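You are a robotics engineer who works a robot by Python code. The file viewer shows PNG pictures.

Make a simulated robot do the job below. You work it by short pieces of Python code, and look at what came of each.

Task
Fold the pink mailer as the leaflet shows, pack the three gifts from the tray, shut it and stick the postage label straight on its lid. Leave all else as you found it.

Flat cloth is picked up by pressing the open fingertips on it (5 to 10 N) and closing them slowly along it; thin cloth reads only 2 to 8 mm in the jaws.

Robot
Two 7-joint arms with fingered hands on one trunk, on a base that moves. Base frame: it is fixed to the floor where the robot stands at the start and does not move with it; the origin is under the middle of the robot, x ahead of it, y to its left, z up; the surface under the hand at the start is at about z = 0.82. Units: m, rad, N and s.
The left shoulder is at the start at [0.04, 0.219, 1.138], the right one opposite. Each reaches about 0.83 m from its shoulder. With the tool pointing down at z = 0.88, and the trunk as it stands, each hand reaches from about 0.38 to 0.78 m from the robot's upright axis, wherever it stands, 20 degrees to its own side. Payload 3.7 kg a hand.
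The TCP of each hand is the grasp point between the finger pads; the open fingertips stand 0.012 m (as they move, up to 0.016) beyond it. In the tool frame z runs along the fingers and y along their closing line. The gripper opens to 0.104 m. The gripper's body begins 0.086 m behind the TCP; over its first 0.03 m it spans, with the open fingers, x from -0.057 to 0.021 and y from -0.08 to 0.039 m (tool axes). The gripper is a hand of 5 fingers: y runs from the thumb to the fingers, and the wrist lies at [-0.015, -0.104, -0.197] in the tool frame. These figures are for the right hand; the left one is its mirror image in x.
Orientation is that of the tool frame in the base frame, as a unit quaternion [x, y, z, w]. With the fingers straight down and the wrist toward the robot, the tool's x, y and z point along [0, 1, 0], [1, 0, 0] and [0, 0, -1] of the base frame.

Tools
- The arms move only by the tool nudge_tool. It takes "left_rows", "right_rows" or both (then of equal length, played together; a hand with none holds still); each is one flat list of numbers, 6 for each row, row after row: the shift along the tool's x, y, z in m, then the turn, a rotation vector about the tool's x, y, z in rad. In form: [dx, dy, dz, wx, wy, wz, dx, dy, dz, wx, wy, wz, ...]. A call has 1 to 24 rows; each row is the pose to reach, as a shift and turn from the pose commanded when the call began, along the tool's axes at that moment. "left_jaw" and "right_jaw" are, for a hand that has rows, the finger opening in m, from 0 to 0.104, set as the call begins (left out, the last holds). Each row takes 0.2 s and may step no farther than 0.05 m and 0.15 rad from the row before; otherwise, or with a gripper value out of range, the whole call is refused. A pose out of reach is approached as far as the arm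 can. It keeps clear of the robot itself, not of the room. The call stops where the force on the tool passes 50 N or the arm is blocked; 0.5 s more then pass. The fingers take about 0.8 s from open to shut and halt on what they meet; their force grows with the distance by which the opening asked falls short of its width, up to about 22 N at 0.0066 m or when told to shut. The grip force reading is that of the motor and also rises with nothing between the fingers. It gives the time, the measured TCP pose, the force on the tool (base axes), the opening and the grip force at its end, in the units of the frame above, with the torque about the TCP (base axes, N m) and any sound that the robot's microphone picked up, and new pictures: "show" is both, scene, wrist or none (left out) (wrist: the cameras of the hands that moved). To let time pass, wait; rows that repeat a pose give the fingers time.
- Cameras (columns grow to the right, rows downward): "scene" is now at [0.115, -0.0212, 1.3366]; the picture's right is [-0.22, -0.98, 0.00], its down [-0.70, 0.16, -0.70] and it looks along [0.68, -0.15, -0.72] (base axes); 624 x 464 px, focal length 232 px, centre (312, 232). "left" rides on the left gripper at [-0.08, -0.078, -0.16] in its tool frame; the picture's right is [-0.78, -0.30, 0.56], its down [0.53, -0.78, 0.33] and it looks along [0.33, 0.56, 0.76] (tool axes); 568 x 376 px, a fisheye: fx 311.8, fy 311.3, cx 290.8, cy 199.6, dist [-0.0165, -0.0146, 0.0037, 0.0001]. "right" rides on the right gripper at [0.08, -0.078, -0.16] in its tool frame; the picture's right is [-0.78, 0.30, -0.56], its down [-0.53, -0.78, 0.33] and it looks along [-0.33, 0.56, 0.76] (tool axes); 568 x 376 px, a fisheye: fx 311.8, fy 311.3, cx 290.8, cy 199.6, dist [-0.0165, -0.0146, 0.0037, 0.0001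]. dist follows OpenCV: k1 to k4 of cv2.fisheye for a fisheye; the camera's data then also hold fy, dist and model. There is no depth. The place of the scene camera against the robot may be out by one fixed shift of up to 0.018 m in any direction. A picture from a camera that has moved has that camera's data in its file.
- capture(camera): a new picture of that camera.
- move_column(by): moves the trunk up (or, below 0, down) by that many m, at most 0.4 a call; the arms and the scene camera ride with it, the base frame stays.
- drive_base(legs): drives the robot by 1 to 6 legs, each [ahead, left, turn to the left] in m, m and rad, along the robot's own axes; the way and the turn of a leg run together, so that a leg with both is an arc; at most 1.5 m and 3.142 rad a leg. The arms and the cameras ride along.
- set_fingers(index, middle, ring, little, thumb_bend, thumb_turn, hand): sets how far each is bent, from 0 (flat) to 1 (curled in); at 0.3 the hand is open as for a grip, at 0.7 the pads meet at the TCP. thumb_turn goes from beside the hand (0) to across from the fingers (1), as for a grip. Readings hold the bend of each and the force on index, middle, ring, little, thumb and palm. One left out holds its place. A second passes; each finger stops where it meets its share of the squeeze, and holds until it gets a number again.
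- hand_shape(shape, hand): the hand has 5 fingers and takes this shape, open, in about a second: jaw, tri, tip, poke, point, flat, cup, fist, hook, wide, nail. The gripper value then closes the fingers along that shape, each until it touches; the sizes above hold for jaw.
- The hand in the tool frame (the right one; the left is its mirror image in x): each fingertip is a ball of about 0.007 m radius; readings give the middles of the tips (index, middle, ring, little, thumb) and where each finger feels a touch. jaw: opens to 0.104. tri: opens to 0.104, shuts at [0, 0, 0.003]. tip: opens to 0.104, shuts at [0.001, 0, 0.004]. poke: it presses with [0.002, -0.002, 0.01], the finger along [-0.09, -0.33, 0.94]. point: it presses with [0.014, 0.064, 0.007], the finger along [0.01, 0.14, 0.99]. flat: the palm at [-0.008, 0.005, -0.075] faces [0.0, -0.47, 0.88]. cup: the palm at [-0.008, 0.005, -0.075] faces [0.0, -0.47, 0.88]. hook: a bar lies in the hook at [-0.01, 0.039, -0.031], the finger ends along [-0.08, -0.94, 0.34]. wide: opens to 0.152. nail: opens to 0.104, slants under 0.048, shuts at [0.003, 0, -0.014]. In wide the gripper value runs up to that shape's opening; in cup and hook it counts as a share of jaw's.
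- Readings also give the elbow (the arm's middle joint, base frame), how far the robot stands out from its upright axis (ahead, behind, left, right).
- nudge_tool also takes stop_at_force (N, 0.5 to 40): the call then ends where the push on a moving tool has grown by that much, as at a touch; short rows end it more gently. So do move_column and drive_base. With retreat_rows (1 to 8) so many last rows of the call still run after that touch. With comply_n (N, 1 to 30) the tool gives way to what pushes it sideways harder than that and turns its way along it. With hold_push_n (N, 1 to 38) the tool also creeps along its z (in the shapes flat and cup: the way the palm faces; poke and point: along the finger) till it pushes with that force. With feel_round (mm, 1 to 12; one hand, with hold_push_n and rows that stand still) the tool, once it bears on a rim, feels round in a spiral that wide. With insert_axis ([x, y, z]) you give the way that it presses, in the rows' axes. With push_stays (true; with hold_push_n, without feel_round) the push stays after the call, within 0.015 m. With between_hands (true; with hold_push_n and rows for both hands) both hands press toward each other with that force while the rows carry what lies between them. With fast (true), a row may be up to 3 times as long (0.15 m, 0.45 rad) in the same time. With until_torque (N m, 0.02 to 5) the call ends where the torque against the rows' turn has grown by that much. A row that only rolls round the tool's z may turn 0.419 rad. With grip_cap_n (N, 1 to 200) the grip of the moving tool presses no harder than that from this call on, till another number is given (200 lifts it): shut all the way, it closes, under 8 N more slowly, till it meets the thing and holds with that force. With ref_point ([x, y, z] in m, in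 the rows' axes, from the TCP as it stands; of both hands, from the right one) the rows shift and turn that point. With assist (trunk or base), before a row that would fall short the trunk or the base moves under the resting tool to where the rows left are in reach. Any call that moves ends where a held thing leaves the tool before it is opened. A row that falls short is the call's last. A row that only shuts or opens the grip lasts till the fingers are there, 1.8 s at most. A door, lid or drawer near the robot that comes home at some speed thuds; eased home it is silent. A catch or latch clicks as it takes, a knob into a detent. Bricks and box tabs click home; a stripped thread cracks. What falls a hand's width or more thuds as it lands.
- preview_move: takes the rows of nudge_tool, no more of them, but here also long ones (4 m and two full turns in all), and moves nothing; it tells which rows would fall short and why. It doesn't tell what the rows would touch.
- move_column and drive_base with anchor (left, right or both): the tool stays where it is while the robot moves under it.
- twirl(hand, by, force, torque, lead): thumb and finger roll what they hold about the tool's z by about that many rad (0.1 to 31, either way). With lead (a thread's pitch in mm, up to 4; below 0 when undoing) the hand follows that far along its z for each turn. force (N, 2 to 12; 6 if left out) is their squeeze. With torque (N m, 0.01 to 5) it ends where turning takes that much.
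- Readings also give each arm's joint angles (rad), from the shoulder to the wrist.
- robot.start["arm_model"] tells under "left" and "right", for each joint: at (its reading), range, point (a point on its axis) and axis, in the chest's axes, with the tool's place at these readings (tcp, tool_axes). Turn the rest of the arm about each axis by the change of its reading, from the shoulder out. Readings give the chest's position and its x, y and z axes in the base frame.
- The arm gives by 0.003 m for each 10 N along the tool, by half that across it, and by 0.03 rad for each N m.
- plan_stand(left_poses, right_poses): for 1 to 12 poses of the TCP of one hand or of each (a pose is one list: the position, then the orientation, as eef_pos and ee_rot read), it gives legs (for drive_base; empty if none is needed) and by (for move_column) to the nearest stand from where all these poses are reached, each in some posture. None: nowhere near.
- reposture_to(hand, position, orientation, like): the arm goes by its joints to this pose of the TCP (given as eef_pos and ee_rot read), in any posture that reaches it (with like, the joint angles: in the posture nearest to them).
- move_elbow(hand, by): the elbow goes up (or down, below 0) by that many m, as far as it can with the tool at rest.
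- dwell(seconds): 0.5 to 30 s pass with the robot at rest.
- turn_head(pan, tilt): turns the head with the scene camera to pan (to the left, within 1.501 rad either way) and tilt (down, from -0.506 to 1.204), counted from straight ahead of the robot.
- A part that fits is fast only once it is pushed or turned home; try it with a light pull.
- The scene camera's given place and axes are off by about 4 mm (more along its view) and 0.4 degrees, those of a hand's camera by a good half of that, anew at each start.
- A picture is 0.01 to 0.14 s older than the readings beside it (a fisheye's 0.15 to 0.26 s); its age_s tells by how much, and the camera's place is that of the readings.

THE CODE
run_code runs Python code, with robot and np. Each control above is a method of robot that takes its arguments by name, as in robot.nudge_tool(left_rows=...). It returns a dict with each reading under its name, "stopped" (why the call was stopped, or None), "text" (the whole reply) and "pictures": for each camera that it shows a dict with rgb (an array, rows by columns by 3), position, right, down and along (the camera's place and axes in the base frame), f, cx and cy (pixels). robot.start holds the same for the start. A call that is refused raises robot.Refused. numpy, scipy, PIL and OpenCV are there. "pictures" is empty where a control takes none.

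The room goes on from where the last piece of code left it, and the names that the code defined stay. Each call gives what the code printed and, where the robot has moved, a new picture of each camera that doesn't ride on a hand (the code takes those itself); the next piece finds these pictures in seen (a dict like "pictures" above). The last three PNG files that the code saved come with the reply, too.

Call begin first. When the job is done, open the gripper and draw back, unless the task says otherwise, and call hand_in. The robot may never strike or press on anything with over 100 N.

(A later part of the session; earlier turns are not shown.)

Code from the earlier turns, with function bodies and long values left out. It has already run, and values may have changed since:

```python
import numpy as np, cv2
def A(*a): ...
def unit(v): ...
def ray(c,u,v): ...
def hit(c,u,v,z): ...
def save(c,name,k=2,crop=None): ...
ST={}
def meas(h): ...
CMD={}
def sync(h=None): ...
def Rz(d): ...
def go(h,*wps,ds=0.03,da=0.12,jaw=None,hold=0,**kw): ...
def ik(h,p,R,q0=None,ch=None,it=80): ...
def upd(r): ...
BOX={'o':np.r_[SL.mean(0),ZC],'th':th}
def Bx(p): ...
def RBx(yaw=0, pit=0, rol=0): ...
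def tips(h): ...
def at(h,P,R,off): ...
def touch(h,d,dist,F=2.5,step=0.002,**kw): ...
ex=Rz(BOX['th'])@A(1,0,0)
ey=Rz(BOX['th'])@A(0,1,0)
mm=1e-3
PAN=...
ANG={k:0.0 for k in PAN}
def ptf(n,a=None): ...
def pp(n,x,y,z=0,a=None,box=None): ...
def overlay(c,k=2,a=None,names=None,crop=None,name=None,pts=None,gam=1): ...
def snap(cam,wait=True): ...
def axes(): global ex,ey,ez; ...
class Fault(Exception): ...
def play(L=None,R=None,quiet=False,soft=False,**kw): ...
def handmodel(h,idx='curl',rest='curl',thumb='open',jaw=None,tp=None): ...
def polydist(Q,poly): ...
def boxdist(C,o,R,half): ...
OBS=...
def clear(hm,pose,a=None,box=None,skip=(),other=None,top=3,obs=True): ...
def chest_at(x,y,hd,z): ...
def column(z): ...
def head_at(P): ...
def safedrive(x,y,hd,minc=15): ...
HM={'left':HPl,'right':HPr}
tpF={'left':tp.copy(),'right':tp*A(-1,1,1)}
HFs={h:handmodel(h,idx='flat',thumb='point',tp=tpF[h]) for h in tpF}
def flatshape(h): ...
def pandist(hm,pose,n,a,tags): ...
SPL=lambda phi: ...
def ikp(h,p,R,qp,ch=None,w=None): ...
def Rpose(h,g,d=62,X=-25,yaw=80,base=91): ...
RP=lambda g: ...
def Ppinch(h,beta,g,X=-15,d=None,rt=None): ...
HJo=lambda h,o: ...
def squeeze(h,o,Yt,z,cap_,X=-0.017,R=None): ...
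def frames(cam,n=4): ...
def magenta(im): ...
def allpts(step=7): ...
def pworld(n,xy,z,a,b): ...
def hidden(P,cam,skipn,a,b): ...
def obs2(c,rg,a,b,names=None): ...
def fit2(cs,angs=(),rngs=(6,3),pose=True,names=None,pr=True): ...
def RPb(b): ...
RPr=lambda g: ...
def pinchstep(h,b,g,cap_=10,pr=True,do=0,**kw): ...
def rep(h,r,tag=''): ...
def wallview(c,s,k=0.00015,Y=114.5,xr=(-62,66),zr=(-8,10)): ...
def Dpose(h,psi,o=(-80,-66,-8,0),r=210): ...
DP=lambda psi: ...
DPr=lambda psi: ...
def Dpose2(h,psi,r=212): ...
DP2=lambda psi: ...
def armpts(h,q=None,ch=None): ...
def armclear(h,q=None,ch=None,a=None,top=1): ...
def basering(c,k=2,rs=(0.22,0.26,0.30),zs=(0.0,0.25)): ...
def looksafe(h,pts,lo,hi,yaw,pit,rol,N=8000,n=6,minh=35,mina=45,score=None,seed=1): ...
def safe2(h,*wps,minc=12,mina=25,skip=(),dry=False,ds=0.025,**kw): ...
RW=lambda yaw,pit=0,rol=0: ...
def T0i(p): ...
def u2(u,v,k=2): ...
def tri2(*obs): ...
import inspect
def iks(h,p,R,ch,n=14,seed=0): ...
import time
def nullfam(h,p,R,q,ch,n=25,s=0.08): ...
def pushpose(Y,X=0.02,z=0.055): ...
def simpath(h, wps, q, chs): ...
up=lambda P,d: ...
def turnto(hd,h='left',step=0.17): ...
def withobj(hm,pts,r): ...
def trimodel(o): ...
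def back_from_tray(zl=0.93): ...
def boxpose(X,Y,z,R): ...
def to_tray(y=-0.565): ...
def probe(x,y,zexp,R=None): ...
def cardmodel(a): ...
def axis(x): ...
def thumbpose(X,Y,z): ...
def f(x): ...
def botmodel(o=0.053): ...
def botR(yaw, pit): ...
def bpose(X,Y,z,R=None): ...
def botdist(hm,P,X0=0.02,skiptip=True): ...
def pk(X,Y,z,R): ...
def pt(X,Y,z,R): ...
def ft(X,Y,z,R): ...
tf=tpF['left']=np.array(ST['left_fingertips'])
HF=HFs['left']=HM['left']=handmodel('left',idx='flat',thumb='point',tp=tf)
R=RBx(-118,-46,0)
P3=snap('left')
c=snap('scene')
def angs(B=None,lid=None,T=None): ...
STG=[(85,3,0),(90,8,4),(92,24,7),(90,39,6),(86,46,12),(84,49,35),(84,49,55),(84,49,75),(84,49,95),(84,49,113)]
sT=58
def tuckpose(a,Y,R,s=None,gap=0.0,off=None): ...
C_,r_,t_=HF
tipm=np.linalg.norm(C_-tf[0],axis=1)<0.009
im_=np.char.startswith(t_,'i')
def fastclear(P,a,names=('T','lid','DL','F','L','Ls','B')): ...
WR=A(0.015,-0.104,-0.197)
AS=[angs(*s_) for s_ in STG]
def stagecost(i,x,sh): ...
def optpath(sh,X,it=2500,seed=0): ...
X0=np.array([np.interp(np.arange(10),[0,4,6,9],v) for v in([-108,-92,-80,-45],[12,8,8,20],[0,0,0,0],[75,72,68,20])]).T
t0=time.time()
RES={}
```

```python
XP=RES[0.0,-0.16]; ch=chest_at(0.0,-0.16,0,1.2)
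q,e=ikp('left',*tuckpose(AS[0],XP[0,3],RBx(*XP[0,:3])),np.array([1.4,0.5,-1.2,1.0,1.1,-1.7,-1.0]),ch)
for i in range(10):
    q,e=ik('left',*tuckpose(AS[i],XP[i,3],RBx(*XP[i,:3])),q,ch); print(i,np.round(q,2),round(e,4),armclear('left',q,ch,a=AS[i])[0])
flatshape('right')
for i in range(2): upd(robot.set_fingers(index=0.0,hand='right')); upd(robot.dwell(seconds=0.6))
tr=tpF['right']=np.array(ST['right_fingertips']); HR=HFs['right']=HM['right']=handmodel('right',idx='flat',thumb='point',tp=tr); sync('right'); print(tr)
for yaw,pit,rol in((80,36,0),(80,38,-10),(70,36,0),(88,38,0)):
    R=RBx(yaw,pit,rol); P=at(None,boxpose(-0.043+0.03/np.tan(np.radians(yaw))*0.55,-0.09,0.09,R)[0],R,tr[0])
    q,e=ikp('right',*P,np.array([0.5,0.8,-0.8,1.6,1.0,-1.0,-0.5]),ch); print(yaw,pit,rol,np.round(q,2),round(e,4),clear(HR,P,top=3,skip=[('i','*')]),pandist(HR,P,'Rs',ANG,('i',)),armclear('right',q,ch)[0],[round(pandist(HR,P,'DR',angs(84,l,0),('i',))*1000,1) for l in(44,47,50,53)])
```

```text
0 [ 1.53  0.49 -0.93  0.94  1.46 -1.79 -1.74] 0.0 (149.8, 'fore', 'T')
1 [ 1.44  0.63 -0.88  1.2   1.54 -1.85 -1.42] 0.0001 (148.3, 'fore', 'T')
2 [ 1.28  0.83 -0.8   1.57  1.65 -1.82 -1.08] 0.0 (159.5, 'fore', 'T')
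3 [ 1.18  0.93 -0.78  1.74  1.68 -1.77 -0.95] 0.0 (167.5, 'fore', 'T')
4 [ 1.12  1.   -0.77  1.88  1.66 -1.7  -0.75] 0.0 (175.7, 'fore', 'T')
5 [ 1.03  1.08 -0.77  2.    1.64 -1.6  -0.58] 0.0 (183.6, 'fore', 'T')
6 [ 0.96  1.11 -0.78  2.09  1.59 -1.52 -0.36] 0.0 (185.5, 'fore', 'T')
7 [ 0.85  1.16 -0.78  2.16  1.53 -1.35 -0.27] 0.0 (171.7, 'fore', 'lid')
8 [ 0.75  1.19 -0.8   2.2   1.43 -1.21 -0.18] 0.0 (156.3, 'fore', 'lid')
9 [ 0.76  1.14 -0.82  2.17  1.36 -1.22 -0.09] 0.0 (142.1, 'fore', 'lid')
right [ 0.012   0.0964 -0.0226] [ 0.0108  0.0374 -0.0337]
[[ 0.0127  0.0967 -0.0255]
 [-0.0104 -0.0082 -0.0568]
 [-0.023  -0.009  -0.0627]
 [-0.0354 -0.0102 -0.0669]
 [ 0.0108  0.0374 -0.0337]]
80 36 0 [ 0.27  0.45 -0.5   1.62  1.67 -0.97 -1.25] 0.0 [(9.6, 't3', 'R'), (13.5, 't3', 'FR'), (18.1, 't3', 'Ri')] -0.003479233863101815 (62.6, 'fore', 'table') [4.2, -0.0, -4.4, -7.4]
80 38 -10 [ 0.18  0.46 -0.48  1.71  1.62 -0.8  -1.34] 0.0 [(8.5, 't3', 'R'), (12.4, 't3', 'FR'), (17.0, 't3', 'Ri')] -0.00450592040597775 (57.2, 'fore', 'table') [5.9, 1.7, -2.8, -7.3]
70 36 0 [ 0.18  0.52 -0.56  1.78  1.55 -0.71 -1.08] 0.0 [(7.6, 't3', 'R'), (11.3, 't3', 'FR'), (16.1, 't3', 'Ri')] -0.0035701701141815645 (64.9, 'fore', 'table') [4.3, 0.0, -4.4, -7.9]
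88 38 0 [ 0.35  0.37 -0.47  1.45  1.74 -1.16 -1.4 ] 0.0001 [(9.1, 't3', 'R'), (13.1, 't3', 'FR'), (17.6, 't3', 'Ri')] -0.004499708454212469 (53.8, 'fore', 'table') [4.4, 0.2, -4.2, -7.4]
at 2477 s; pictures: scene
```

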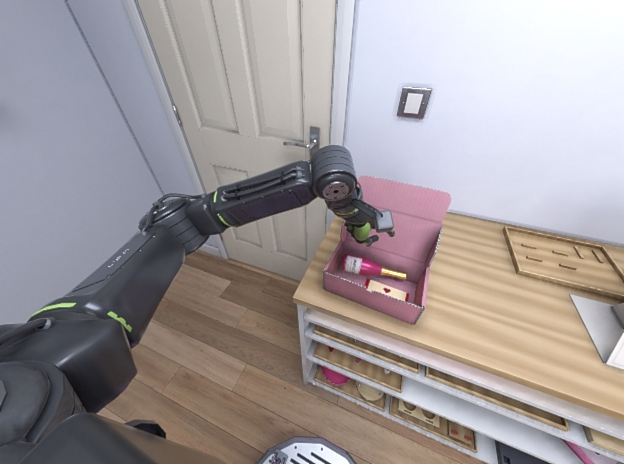

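```python
safe2('left',(A(0.36,0.15,1.06),RW(-45,-8,3)),(A(0.38,0.31,1.11),RW(-70,-10,5)))
safedrive(0.0,-0.16,0.0); column(1.2)
print(ST['left_joint angles'],ST['right_joint angles'],meas('right')[0],meas('left')[0])
Rc=RBx(80,37,-3)
def chock(dz=0,X=-0.040,Y=-0.09): return at(None,boxpose(X,Y,0.0935+dz,Rc)[0],Rc,tr[0])
W1=(A(0.36,-0.48,1.02),RW(30,5,0)); W2=(A(0.40,-0.33,0.99),RW(60,22,0))
safe2('right',W1,W2,chock(0.03,Y=-0.11),chock(0.012),dry=True)
```

```text
ok hand (51.6, 'r0', 'DL') arm planned (187.1, 'fore', 'T') now (376.5, 'fore', 'T')
left (82.2, 'i2', 'T')
right (201.2, 'i2', 'table')
base [-0.0005, -0.1559, -0.007] []
chest [-0.0023, -0.1588, 1.1967] []
[1.379, 1.114, -0.784, 1.524, 1.756, -1.796, -0.789] [1.134, 2.169, -1.115, 2.22, 1.716, -1.038, 0.215] [ 0.2519 -0.6315  1.0443] [0.4539 0.2143 1.1319]
hand (9.1, 't3', 'R') arm (76.5, 'fore', 'table') every row is in reach
at 2487 s; pictures: scene
```

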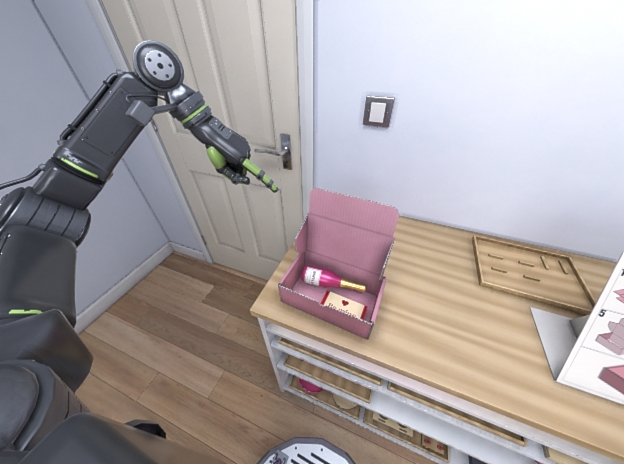

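```python
safe2('right',W1,W2,chock(0.03,Y=-0.115),minc=8)
safe2('right',chock(0.012,Y=-0.092),minc=5)
head_at(BOX['o']+A(0,0,0.12))
cs=snap('scene'); cr=snap('right',wait=False); cl=snap('left',wait=False)
fit2([cs,cr,cl],angs=('B','lid','F'))
overlay(cr,k=2,name='a.png',names=['base','F','B','lid','T','DR','Rs','R']); overlay(cl,k=2,name='b.png',names=['base','F','B','lid','T','DL','Ls','L']); print(ST['right_joint angles'],Bx(tips('right')[0]))
```

```text
ok hand (30.4, 'i2', 'Rs') arm planned (94.5, 'fore', 'table') now (96.3, 'fore', 'table')
ok hand (11.1, 't3', 'R') arm planned (76.5, 'fore', 'table') now (78.6, 'fore', 'table')
box [ 0.4671 -0.0303  0.822 ] -1.0 {'B': 83.7, 'lid': 3.0, 'F': 87.7} n [273, 239, 193] res 0.43 camshift [-3.3  0.  -0.   0.3  0.9  1.4  0.2 -2.3  0.6]
[0.613, 0.757, -1.093, 1.684, 2.19, -0.518, -1.459] [-0.0395 -0.0915  0.1046]
at 2500 s; pictures: scene, a.png, b.png
```

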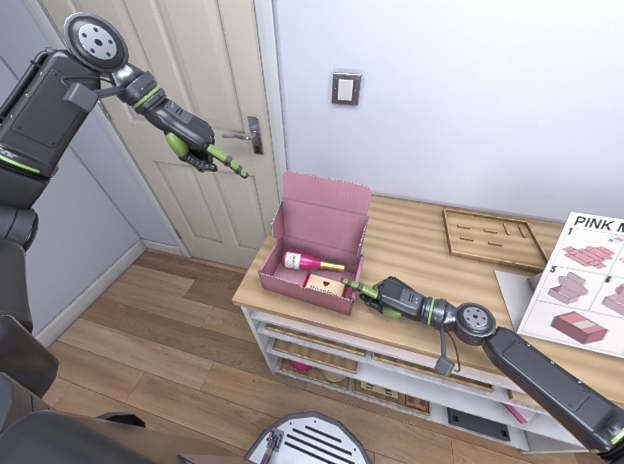

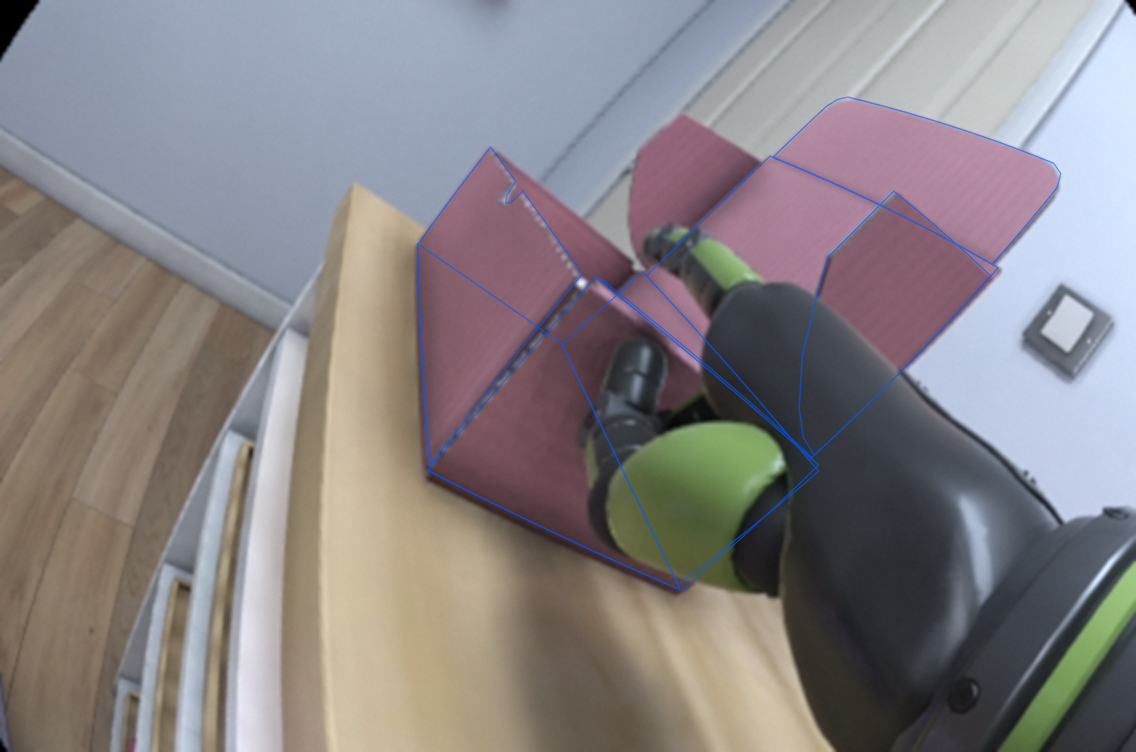

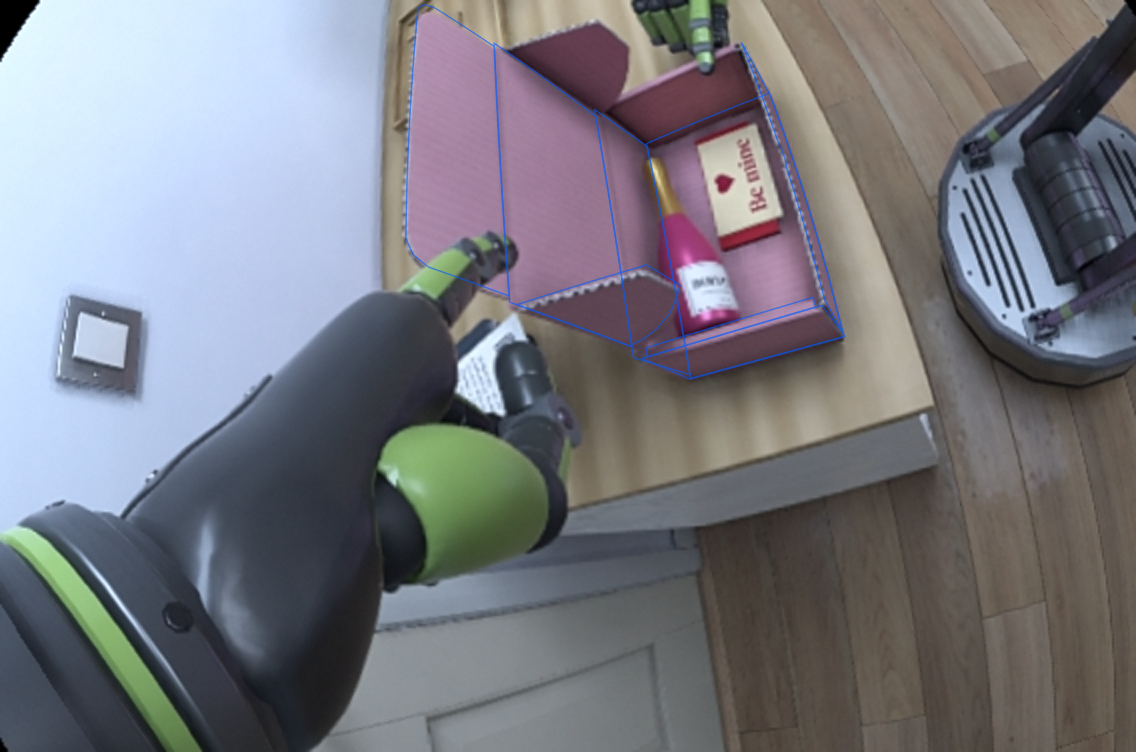

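```python
AS=[angs(*s_) for s_ in STG]; AS[0]=dict(ANG)
R0l=RBx(*XP[0,:3]); P0=tuckpose(AS[0],XP[0,3],R0l,gap=0.018)
Pw=(P0[0]+ey*0.09+ex*0.005+A(0,0,0.02),R0l)
safe2('left',(A(0.55,0.2,1.15),RW(-95,-16,12)),Pw,P0,minc=10)
print(ST['left_joint angles'])
go('right',chock(0.005),quiet=True)
r=touch('right',[0,0,-1],0.016,F=2,step=0.001); sync('right'); print(Bx(tips('right')[0]))
axr=[float(x) for x in CMD['right'][1].T@A(0,0,-1)]
r=go('right',CMD['right'],hold=10,hold_push_n=10,push_stays=True,insert_axis=axr); print(Bx(tips('right')[0]),ST['right_fingertips'][0])
cr=snap('right'); overlay(cr,k=2,name='a.png',names=['base','F','B','lid','T','DR','Rs','R']);
```

```text
ok hand (18.0, 'i2', 'T') arm planned (153.4, 'fore', 'T') now (150.4, 'fore', 'T')
[1.606, 0.433, -1.025, 0.756, 1.496, -1.738, -1.826]
R p=[ 0.4269 -0.1833  0.8328] err=[-0.   0.1  6.3] ang=0.011 F=[-0.3, -0.4, 2.7] T=[0.1, 0.03, -0.02] open=0.0478 ff=[2.5, 0.0, 0.0, 0.0, 0.0, 0.0]
  >> ['right: [[0.0119, 0.0712, -0.039], -, -, -, -]', 'stopped in row 15 (right hand): FORCEhe tool got']
[-0.0388 -0.0907  0.0927]
R p=[ 0.4266 -0.1825  0.8297] err=[-0.3  0.8 -3.1] ang=0.011 F=[-0.5, 1.0, 9.6] T=[0.34, 0.01, 0.03] open=0.0462 ff=[9.7, 0.0, 0.0, 0.1, 0.1, 0.0] meanF=[-0.21, -0.01, 8.0]
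  >> ['right: [[0.0123, 0.0724, -0.0416], -, -, -, -]']
[-0.0396 -0.0913  0.087 ] [0.0121, 0.0963, -0.0259]
at 2515 s; pictures: scene, a.png
```

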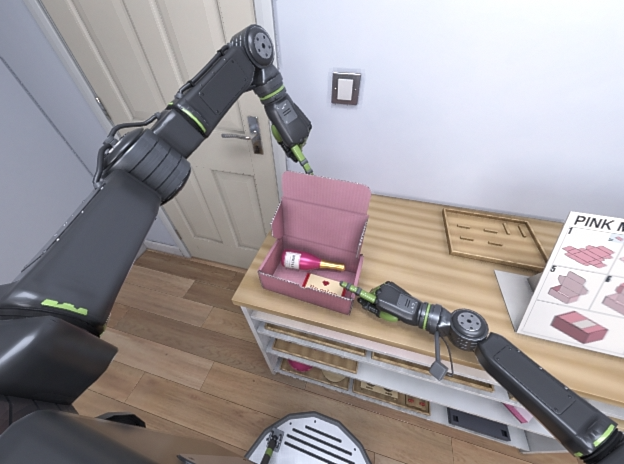

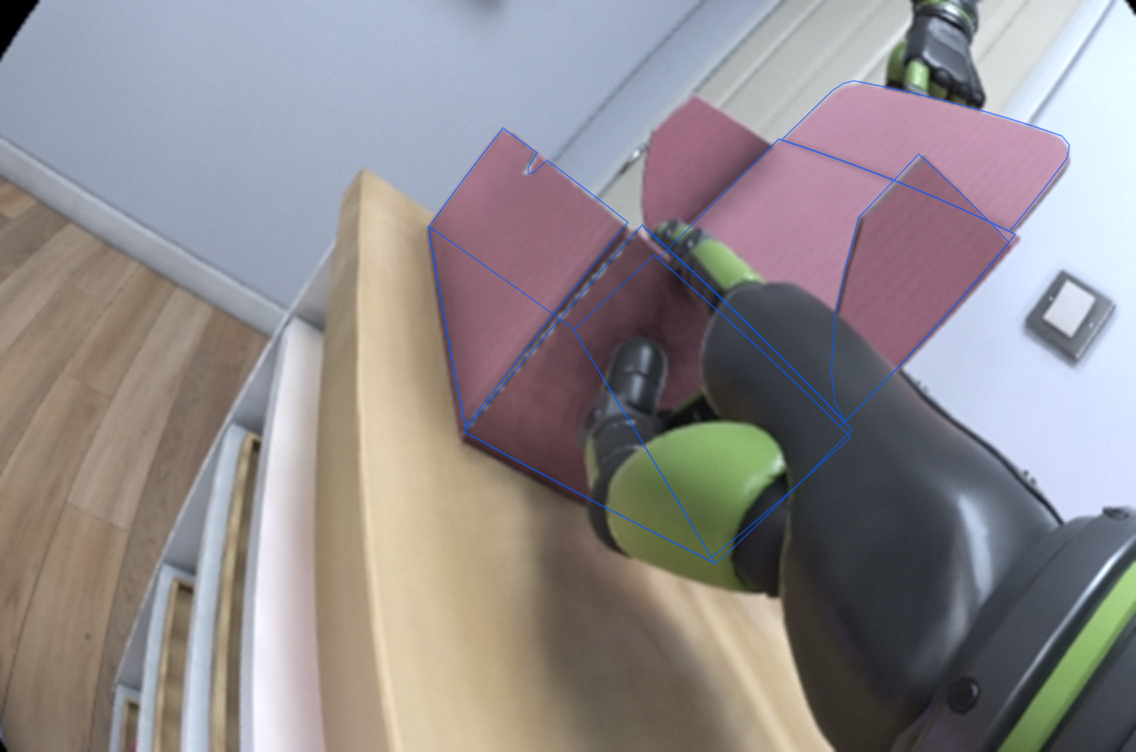

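```python
def stg(u,s=None,gap=0.0):
    i=min(int(u),len(AS)-2); t=u-i; a={k:AS[i][k]*(1-t)+AS[i+1][k]*t for k in ANG}; x=XP[i]*(1-t)+XP[i+1]*t
    return tuckpose(a,x[3],RBx(*x[:3]),s=s,gap=gap),a
def adv(u0,u1,n,lim=9,**kw):
    P=[stg(u,**kw)[0] for u in np.linspace(u0,u1,n+1)[1:]]
    r=play(L=P+[P[-1]]*3,quiet=True,soft=True); F=np.array(ST['left_mean force'])@Rz(BOX['th'])
    print(u1,'F',np.round(F,2),'|F| %.2f'%np.linalg.norm(F),'tip',Bx(tips('left')[0]),'R',np.round(np.array(ST['right_force'])@Rz(BOX['th']),1),ST['right_finger forces'][0],Bx(tips('right')[0]),r['stopped'])
    if np.linalg.norm(F)>lim or r['stopped']: raise Fault('force')
def look(names=('base','F','B','lid','T','DR','Rs','R'),fit=('B','lid','T'),rngs=(10,5,3),name='a.png',guess=None):
    global cs,cr,cl
    if guess: ANG.update({k:guess[k] for k in('B','lid','T')})
    cs=snap('scene'); cr=snap('right',wait=False); cl=snap('left',wait=False)
    if fit: fit2([cs,cr,cl],angs=fit,rngs=rngs)
    overlay(cr,k=2,name=name,names=names); overlay(cl,k=2,name='b.png',names=('base','F','B','lid','T','DL','Ls','L'))
print([k for k in ST if 'force' in k])
go('left',stg(0,gap=0.003)[0],ds=0.004,quiet=True)
adv(0,0.5,5); adv(0.5,1,5); adv(1,1.5,6); adv(1.5,2,6)
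look(guess=stg(2)[1])
```

```text
['left_contact_force', 'left_grasp_force', 'left_finger forces', 'right_contact_force', 'right_grasp_force', 'right_finger forces', 'left_mean force', 'right_mean force']
Traceback (most recent call last):
  File "code247", line 17, in <module>
    adv(0,0.5,5); adv(0.5,1,5); adv(1,1.5,6); adv(1.5,2,6)
    ~~~^^^^^^^^^
  File "code247", line 7, in adv
    print(u1,'F',np.round(F,2),'|F| %.2f'%np.linalg.norm(F),'tip',Bx(tips('left')[0]),'R',np.round(np.array(ST['right_force'])@Rz(BOX['th']),1),ST['right_finger forces'][0],Bx(tips('right')[0]),r['stopped'])
                                                                                                            ~~^^^^^^^^^^^^^^^
KeyError: 'right_force'
at 2518 s; pictures: scene
```

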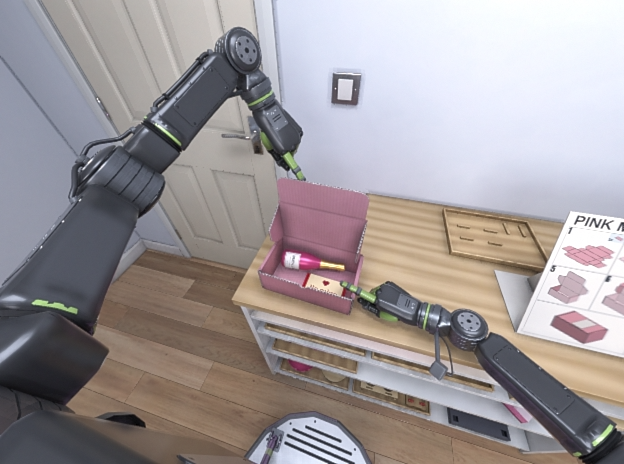

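```python
def adv(u0,u1,n,lim=9,**kw):
    P=[stg(u,**kw)[0] for u in np.linspace(u0,u1,n+1)[1:]]
    r=play(L=P+[P[-1]]*3,quiet=True,soft=True); F=np.array(ST['left_mean force'])@Rz(BOX['th'])
    print(u1,'F',np.round(F,2),'|F| %.2f'%np.linalg.norm(F),'tip',Bx(tips('left')[0]),'R',np.round(np.array(ST['right_contact_force'])@Rz(BOX['th']),1),ST['right_finger forces'][0],Bx(tips('right')[0]),r['stopped'])
    if np.linalg.norm(F)>lim or r['stopped']: raise Fault('force')
adv(0.5,1,5); adv(1,1.5,6); adv(1.5,2,6)
look(guess=stg(2)[1])
```

```text
1 F [0.6  0.06 0.09] |F| 0.61 tip [0.0419 0.0398 0.2699] R [-0.5  0.2  6.5] 6.9 [-0.0392 -0.0907  0.0915] None
1.5 F [ 0.83 -0.05  0.39] |F| 0.92 tip [0.0222 0.0439 0.2625] R [-1.2  0.3  4.6] 4.5 [-0.0368 -0.0902  0.0919] None
2 F [0.99 0.07 0.75] |F| 1.24 tip [-0.0061  0.046   0.252 ] R [ 1.  -0.7 10.1] 10.6 [-0.0401 -0.0904  0.0924] None
box [ 0.4714 -0.0296  0.822 ] -1.34 {'B': 93.5, 'lid': 22.1, 'T': 8.9} n [220, 32, 168] res 0.64 camshift [-0.  -0.6  4.   1.8 -0.1  3.2 -1.1  2.1 -0.1]
at 2526 s; pictures: scene, a.png, b.png
```

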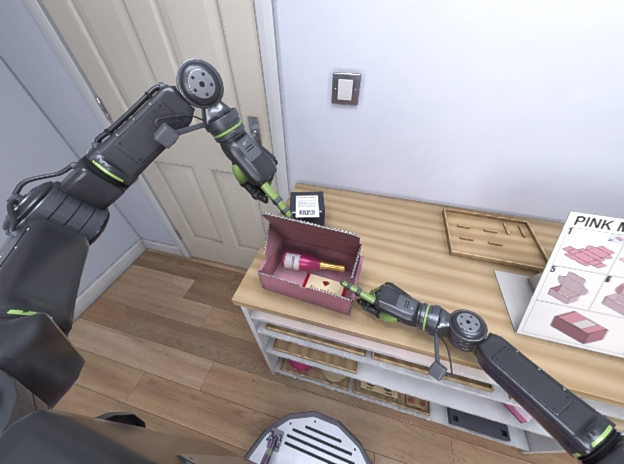

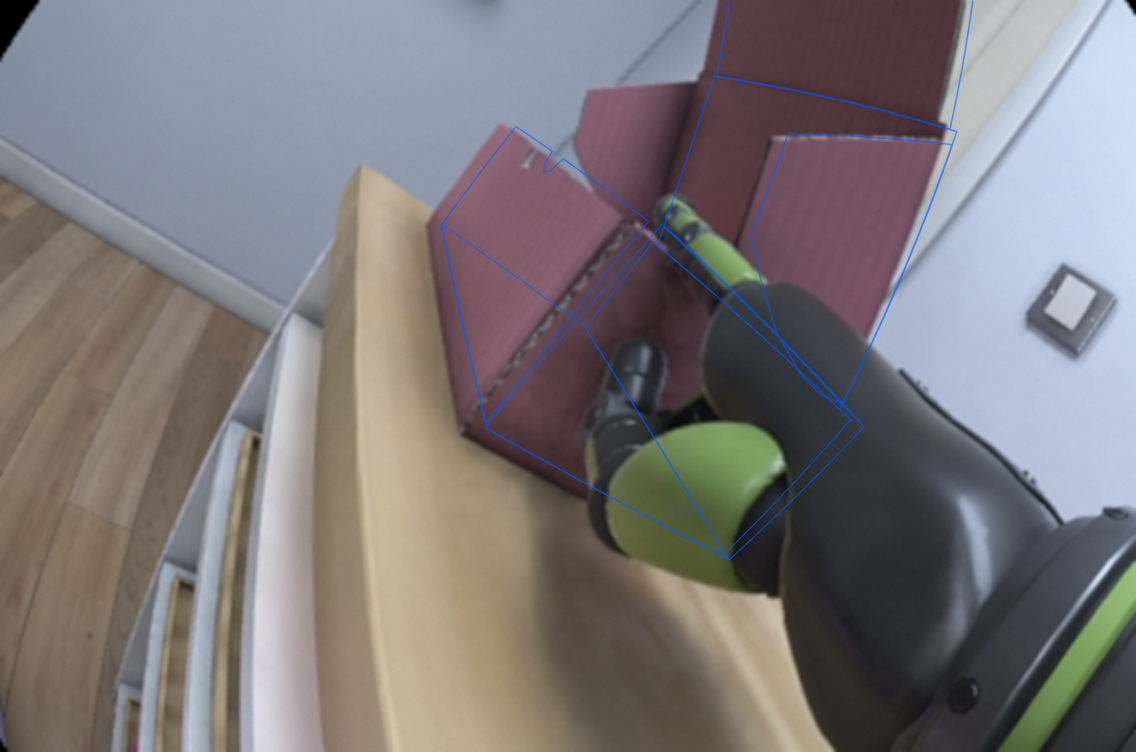

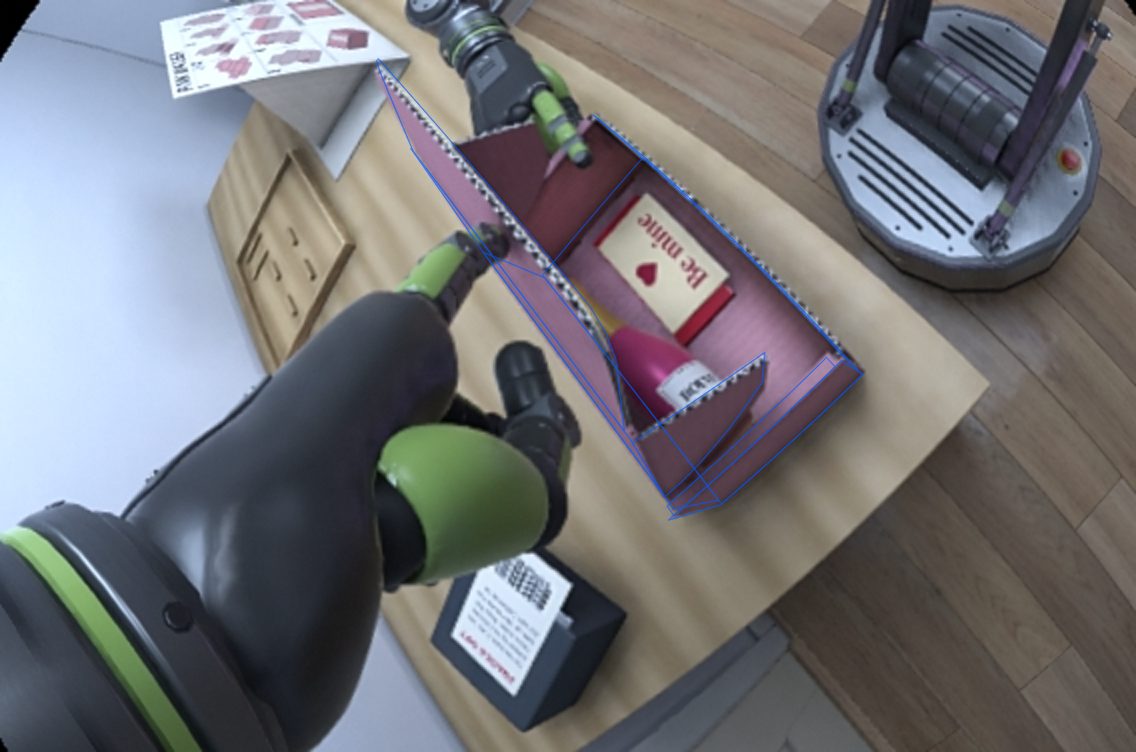

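```python
BOX['o']=A(0.4671,-0.0303,0.822); BOX['th']=-1.0; axes()
def look(names=('base','F','B','lid','T','DR','Rs','R'),fit=('B','lid','T'),rngs=(10,5,3),name='a.png',guess=None,pose=False):
    global cs,cr,cl
    if guess: ANG.update({k:guess[k] for k in('B','lid','T')})
    cs=snap('scene'); cr=snap('right',wait=False); cl=snap('left',wait=False)
    if fit: fit2([cs,cr,cl],angs=fit,rngs=rngs,pose=pose)
    overlay(cr,k=2,name=name,names=names); overlay(cl,k=2,name='b.png',names=('base','F','B','lid','T','DL','Ls','L'))
adv(2,2.5,6); adv(2.5,3,6); adv(3,3.5,4); adv(3.5,4,4)
look(guess=stg(4)[1])
```

```text
2.5 F [0.82 0.16 0.66] |F| 1.06 tip [-0.0241  0.0408  0.242 ] R [ 2.3  0.7 13.7] 13.7 [-0.0402 -0.0893  0.0908] None
3 F [ 2.24 -0.53  1.54] |F| 2.77 tip [-0.0472  0.0407  0.2276] R [ 1.7  0.3 10.2] 13.2 [-0.0378 -0.0925  0.0869] None
3.5 F [1.57 0.43 1.65] |F| 2.32 tip [-0.0541  0.0326  0.2306] R [-1.5  0.9 11.1] 19.4 [-0.0398 -0.09    0.092 ] None
4 F [2.17 0.67 2.92] |F| 3.70 tip [-0.0522  0.0354  0.2224] R [-2.3 -0.7 13.7] 21.1 [-0.0409 -0.0916  0.0904] None
box [ 0.4671 -0.0303  0.822 ] -0.99 {'B': 90.4, 'lid': 38.8, 'T': 14.2} n [224, 124, 168] res 0.45 camshift [-2.4 -1.1 -0.   1.6  1.5  4.1 -1.7  0.2  1.4]
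at 2537 s; pictures: scene, a.png, b.png
```

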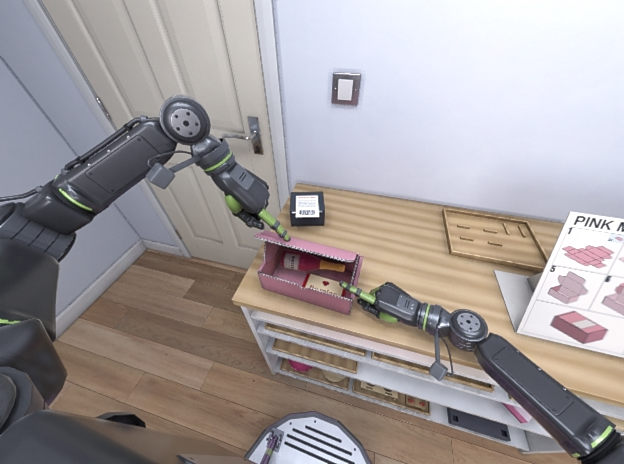

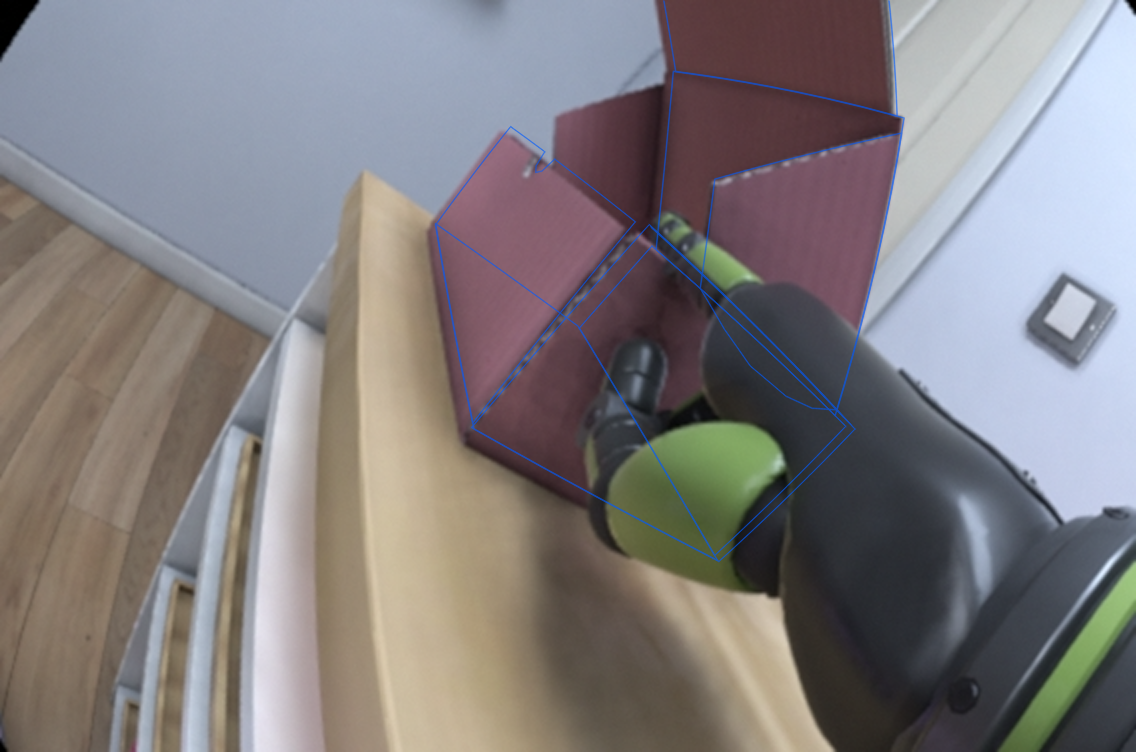

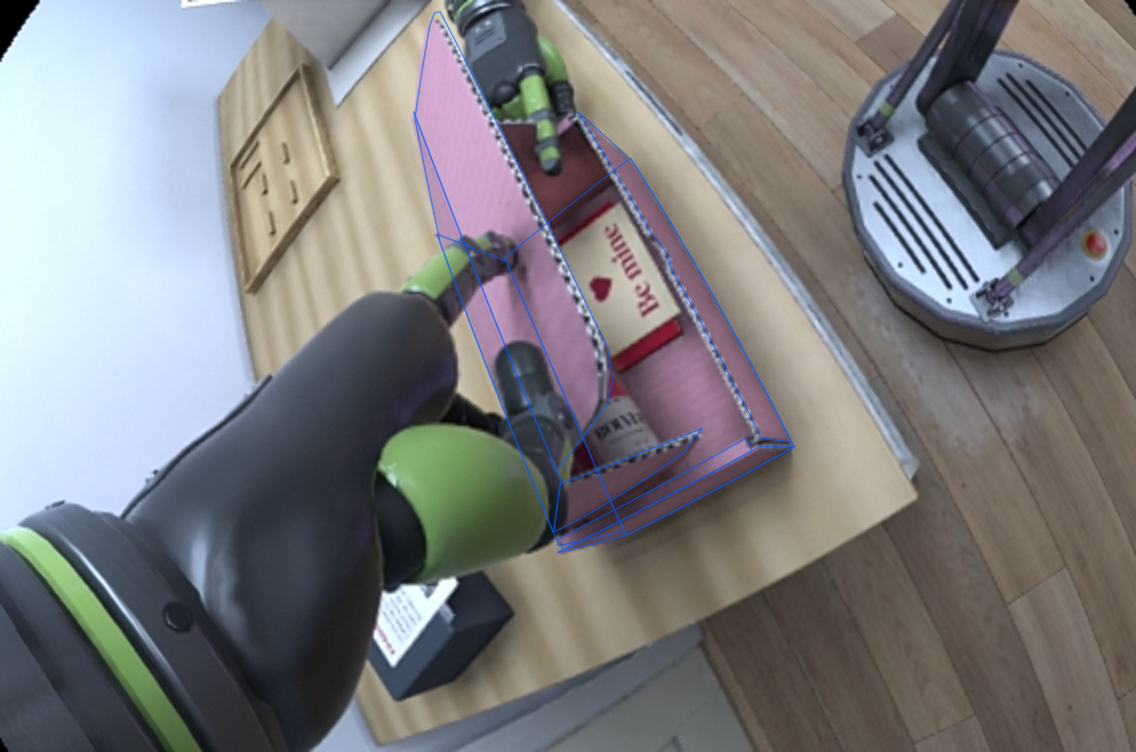

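```python
adv(4,4.33,4); adv(4.33,4.66,4); adv(4.66,5,4)
look(guess=angs(87,43,37))
adv(5,5.5,5); adv(5.5,6,5)
look(guess=angs(ANG['B'],ANG['lid'],ANG['T']+20))
```

```text
4.33 F [2.5  0.15 3.99] |F| 4.71 tip [-0.0565  0.0311  0.2176] R [-1.8 -1.5  5.2] 13.4 [-0.0411 -0.09    0.0941] None
4.66 F [ 1.52 -0.57  4.49] |F| 4.77 tip [-0.0646  0.0256  0.211 ] R [-5.7  0.  10.7] 26.0 [-0.0408 -0.0912  0.0863] None
5 F [ 1.69 -1.04  5.04] |F| 5.42 tip [-0.0678  0.0274  0.1999] R [ 0.  -0.6  7.3] 18.6 [-0.0427 -0.0888  0.0859] None
box [ 0.4671 -0.0303  0.822 ] -0.59 {'B': 88.3, 'lid': 42.9, 'T': 33.9} n [238, 59, 156] res 0.45 camshift [ 0.2 -0.  -1.8  6.  -2.8 -0.1 -0.3 -1.5  2.3]
5.5 F [1.88 1.44 4.95] |F| 5.49 tip [-0.069   0.0232  0.1901] R [-2.4  0.6 11.1] 28.1 [-0.0434 -0.088   0.0858] None
6 F [0.02 0.23 4.76] |F| 4.77 tip [-0.0715  0.0143  0.1799] R [-1.5  0.1  8.7] 17.6 [-0.0415 -0.0909  0.0834] None
box [ 0.4671 -0.0303  0.822 ] -0.56 {'B': 86.4, 'lid': 45.1, 'T': 57.9} n [239, 43, 91] res 0.48 camshift [ 0.4  0.  -1.5  5.9 -1.4  0.6  3.8 -0.3  2.4]
at 2549 s; pictures: scene, a.png, b.png
```

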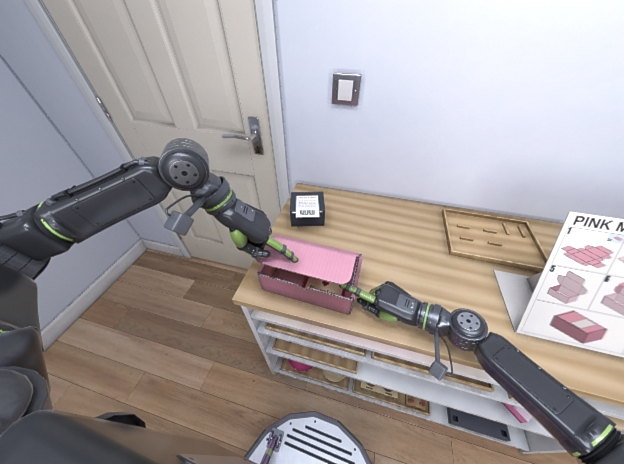

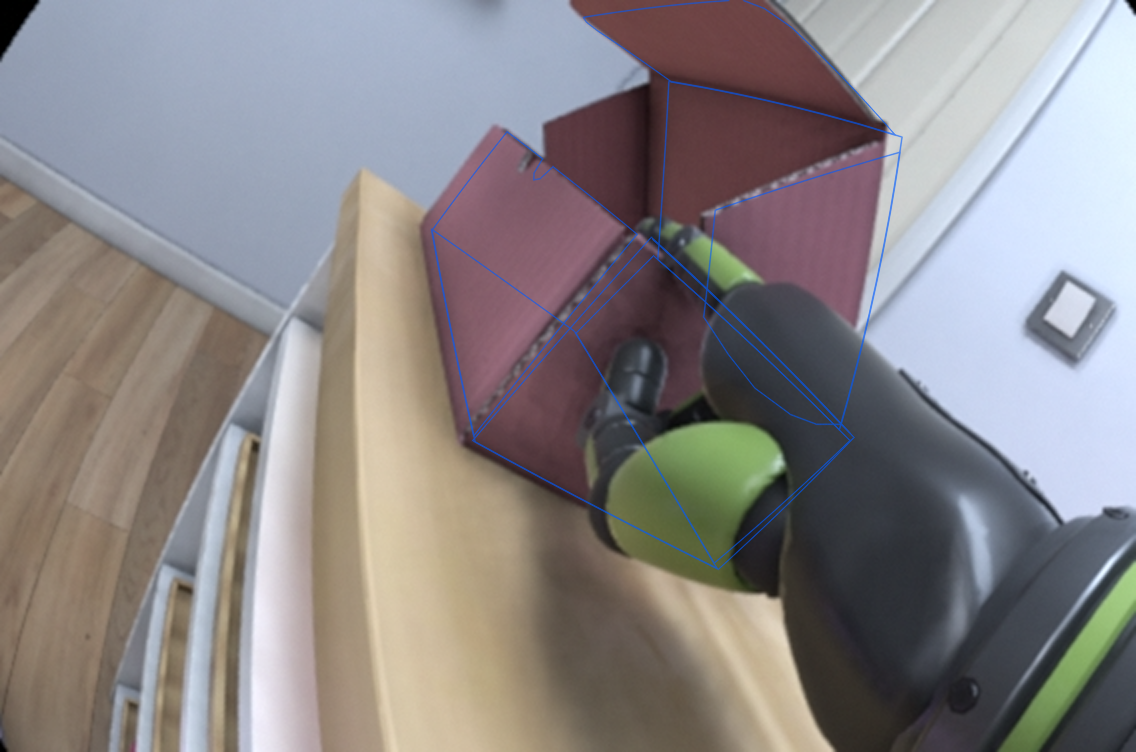

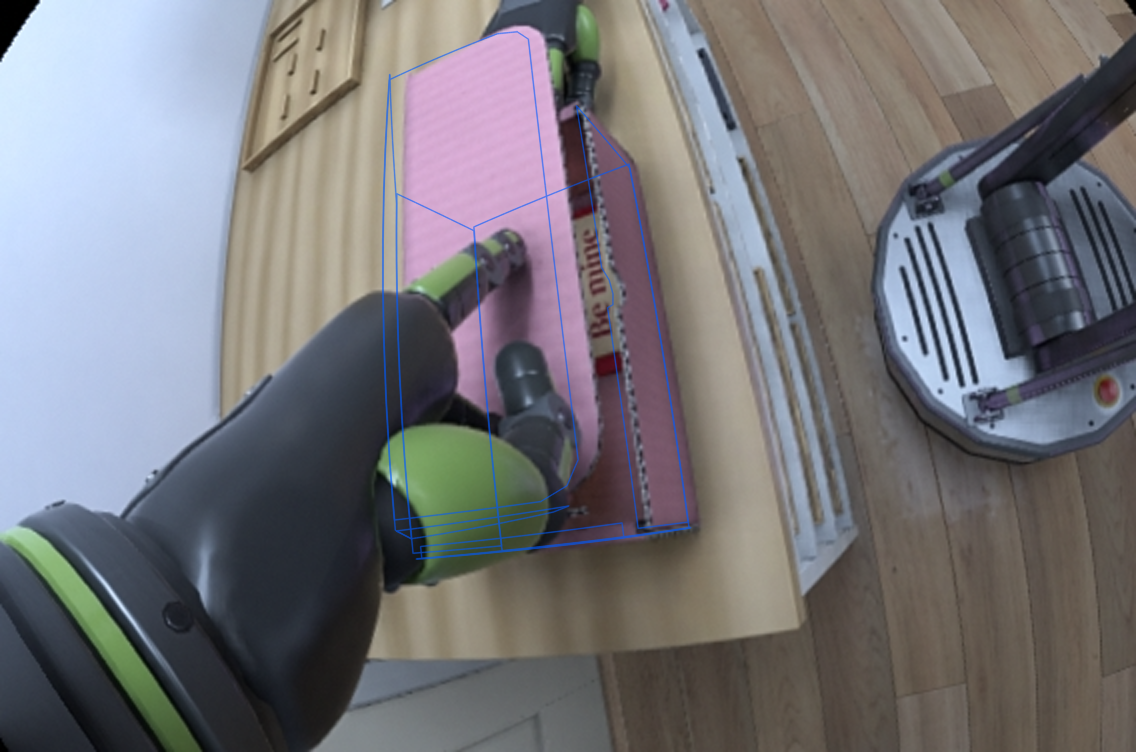

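```python
def hitY(c,u,v,Y):
    d=ray(c,*u2(u,v)); o=c['position']; return Bx(o+d*((BOX['o']+ey*Y-o)@ey)/(d@ey))
BOX['th']=-1.0; axes()
print('crease R',hitY(cr,885,128,-0.111),'flap corner',hitY(cr,702,214,-0.106),'front bottom R',hitY(cr,464,438,-0.123),'front top R',hitY(cr,630,236,-0.1195),'tuck edge',hitY(cr,772,0,-0.107))
ANG.update(B=89,lid=44,T=55); BOX['o']=A(0.465,-0.0303,0.822); axes()
fit2([cs,cr,cl],angs=('B','lid','T','F'),rngs=(8,5,3,2))
overlay(cr,k=2,name='a.png',names=('base','F','B','lid','T','DR','Rs','R')); overlay(cl,k=2,name='b.png',names=('base','F','B','lid','T','DL','Ls','L'))
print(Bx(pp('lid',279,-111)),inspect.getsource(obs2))
```

```text
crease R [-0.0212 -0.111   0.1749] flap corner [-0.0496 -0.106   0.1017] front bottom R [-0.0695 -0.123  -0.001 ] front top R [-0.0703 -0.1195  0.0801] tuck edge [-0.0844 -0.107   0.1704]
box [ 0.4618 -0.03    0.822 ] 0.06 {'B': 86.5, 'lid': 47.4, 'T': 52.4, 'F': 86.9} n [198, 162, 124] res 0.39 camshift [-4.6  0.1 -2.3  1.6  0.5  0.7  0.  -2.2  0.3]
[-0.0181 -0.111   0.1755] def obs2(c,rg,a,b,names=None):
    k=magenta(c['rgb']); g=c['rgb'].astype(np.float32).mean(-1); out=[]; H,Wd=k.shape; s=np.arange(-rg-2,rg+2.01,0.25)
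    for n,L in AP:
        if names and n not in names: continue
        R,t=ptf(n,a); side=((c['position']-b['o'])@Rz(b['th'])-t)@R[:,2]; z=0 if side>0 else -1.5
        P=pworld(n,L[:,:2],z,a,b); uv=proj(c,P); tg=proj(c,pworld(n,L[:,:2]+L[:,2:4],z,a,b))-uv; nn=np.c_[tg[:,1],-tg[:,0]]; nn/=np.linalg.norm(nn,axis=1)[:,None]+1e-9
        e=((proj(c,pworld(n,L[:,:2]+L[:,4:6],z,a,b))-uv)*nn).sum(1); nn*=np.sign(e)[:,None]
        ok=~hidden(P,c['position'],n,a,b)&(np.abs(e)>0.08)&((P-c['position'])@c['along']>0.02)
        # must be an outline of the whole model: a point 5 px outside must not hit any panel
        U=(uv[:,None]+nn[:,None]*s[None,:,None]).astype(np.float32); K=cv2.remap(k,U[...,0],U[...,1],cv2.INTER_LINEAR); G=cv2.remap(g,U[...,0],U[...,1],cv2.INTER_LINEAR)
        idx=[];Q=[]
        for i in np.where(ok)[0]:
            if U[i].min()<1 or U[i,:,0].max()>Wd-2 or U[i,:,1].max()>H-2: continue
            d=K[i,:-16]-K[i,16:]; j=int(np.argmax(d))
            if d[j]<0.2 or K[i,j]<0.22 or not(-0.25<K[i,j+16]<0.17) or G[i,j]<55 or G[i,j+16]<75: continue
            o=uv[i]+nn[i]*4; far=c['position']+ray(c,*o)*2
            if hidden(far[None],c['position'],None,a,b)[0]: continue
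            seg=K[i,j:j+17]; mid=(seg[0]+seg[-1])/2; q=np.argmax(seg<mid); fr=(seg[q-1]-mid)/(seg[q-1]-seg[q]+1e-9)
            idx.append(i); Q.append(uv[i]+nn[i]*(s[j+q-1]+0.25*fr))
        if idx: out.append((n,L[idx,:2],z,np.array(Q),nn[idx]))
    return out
at 2549 s; pictures: a.png, b.png
```

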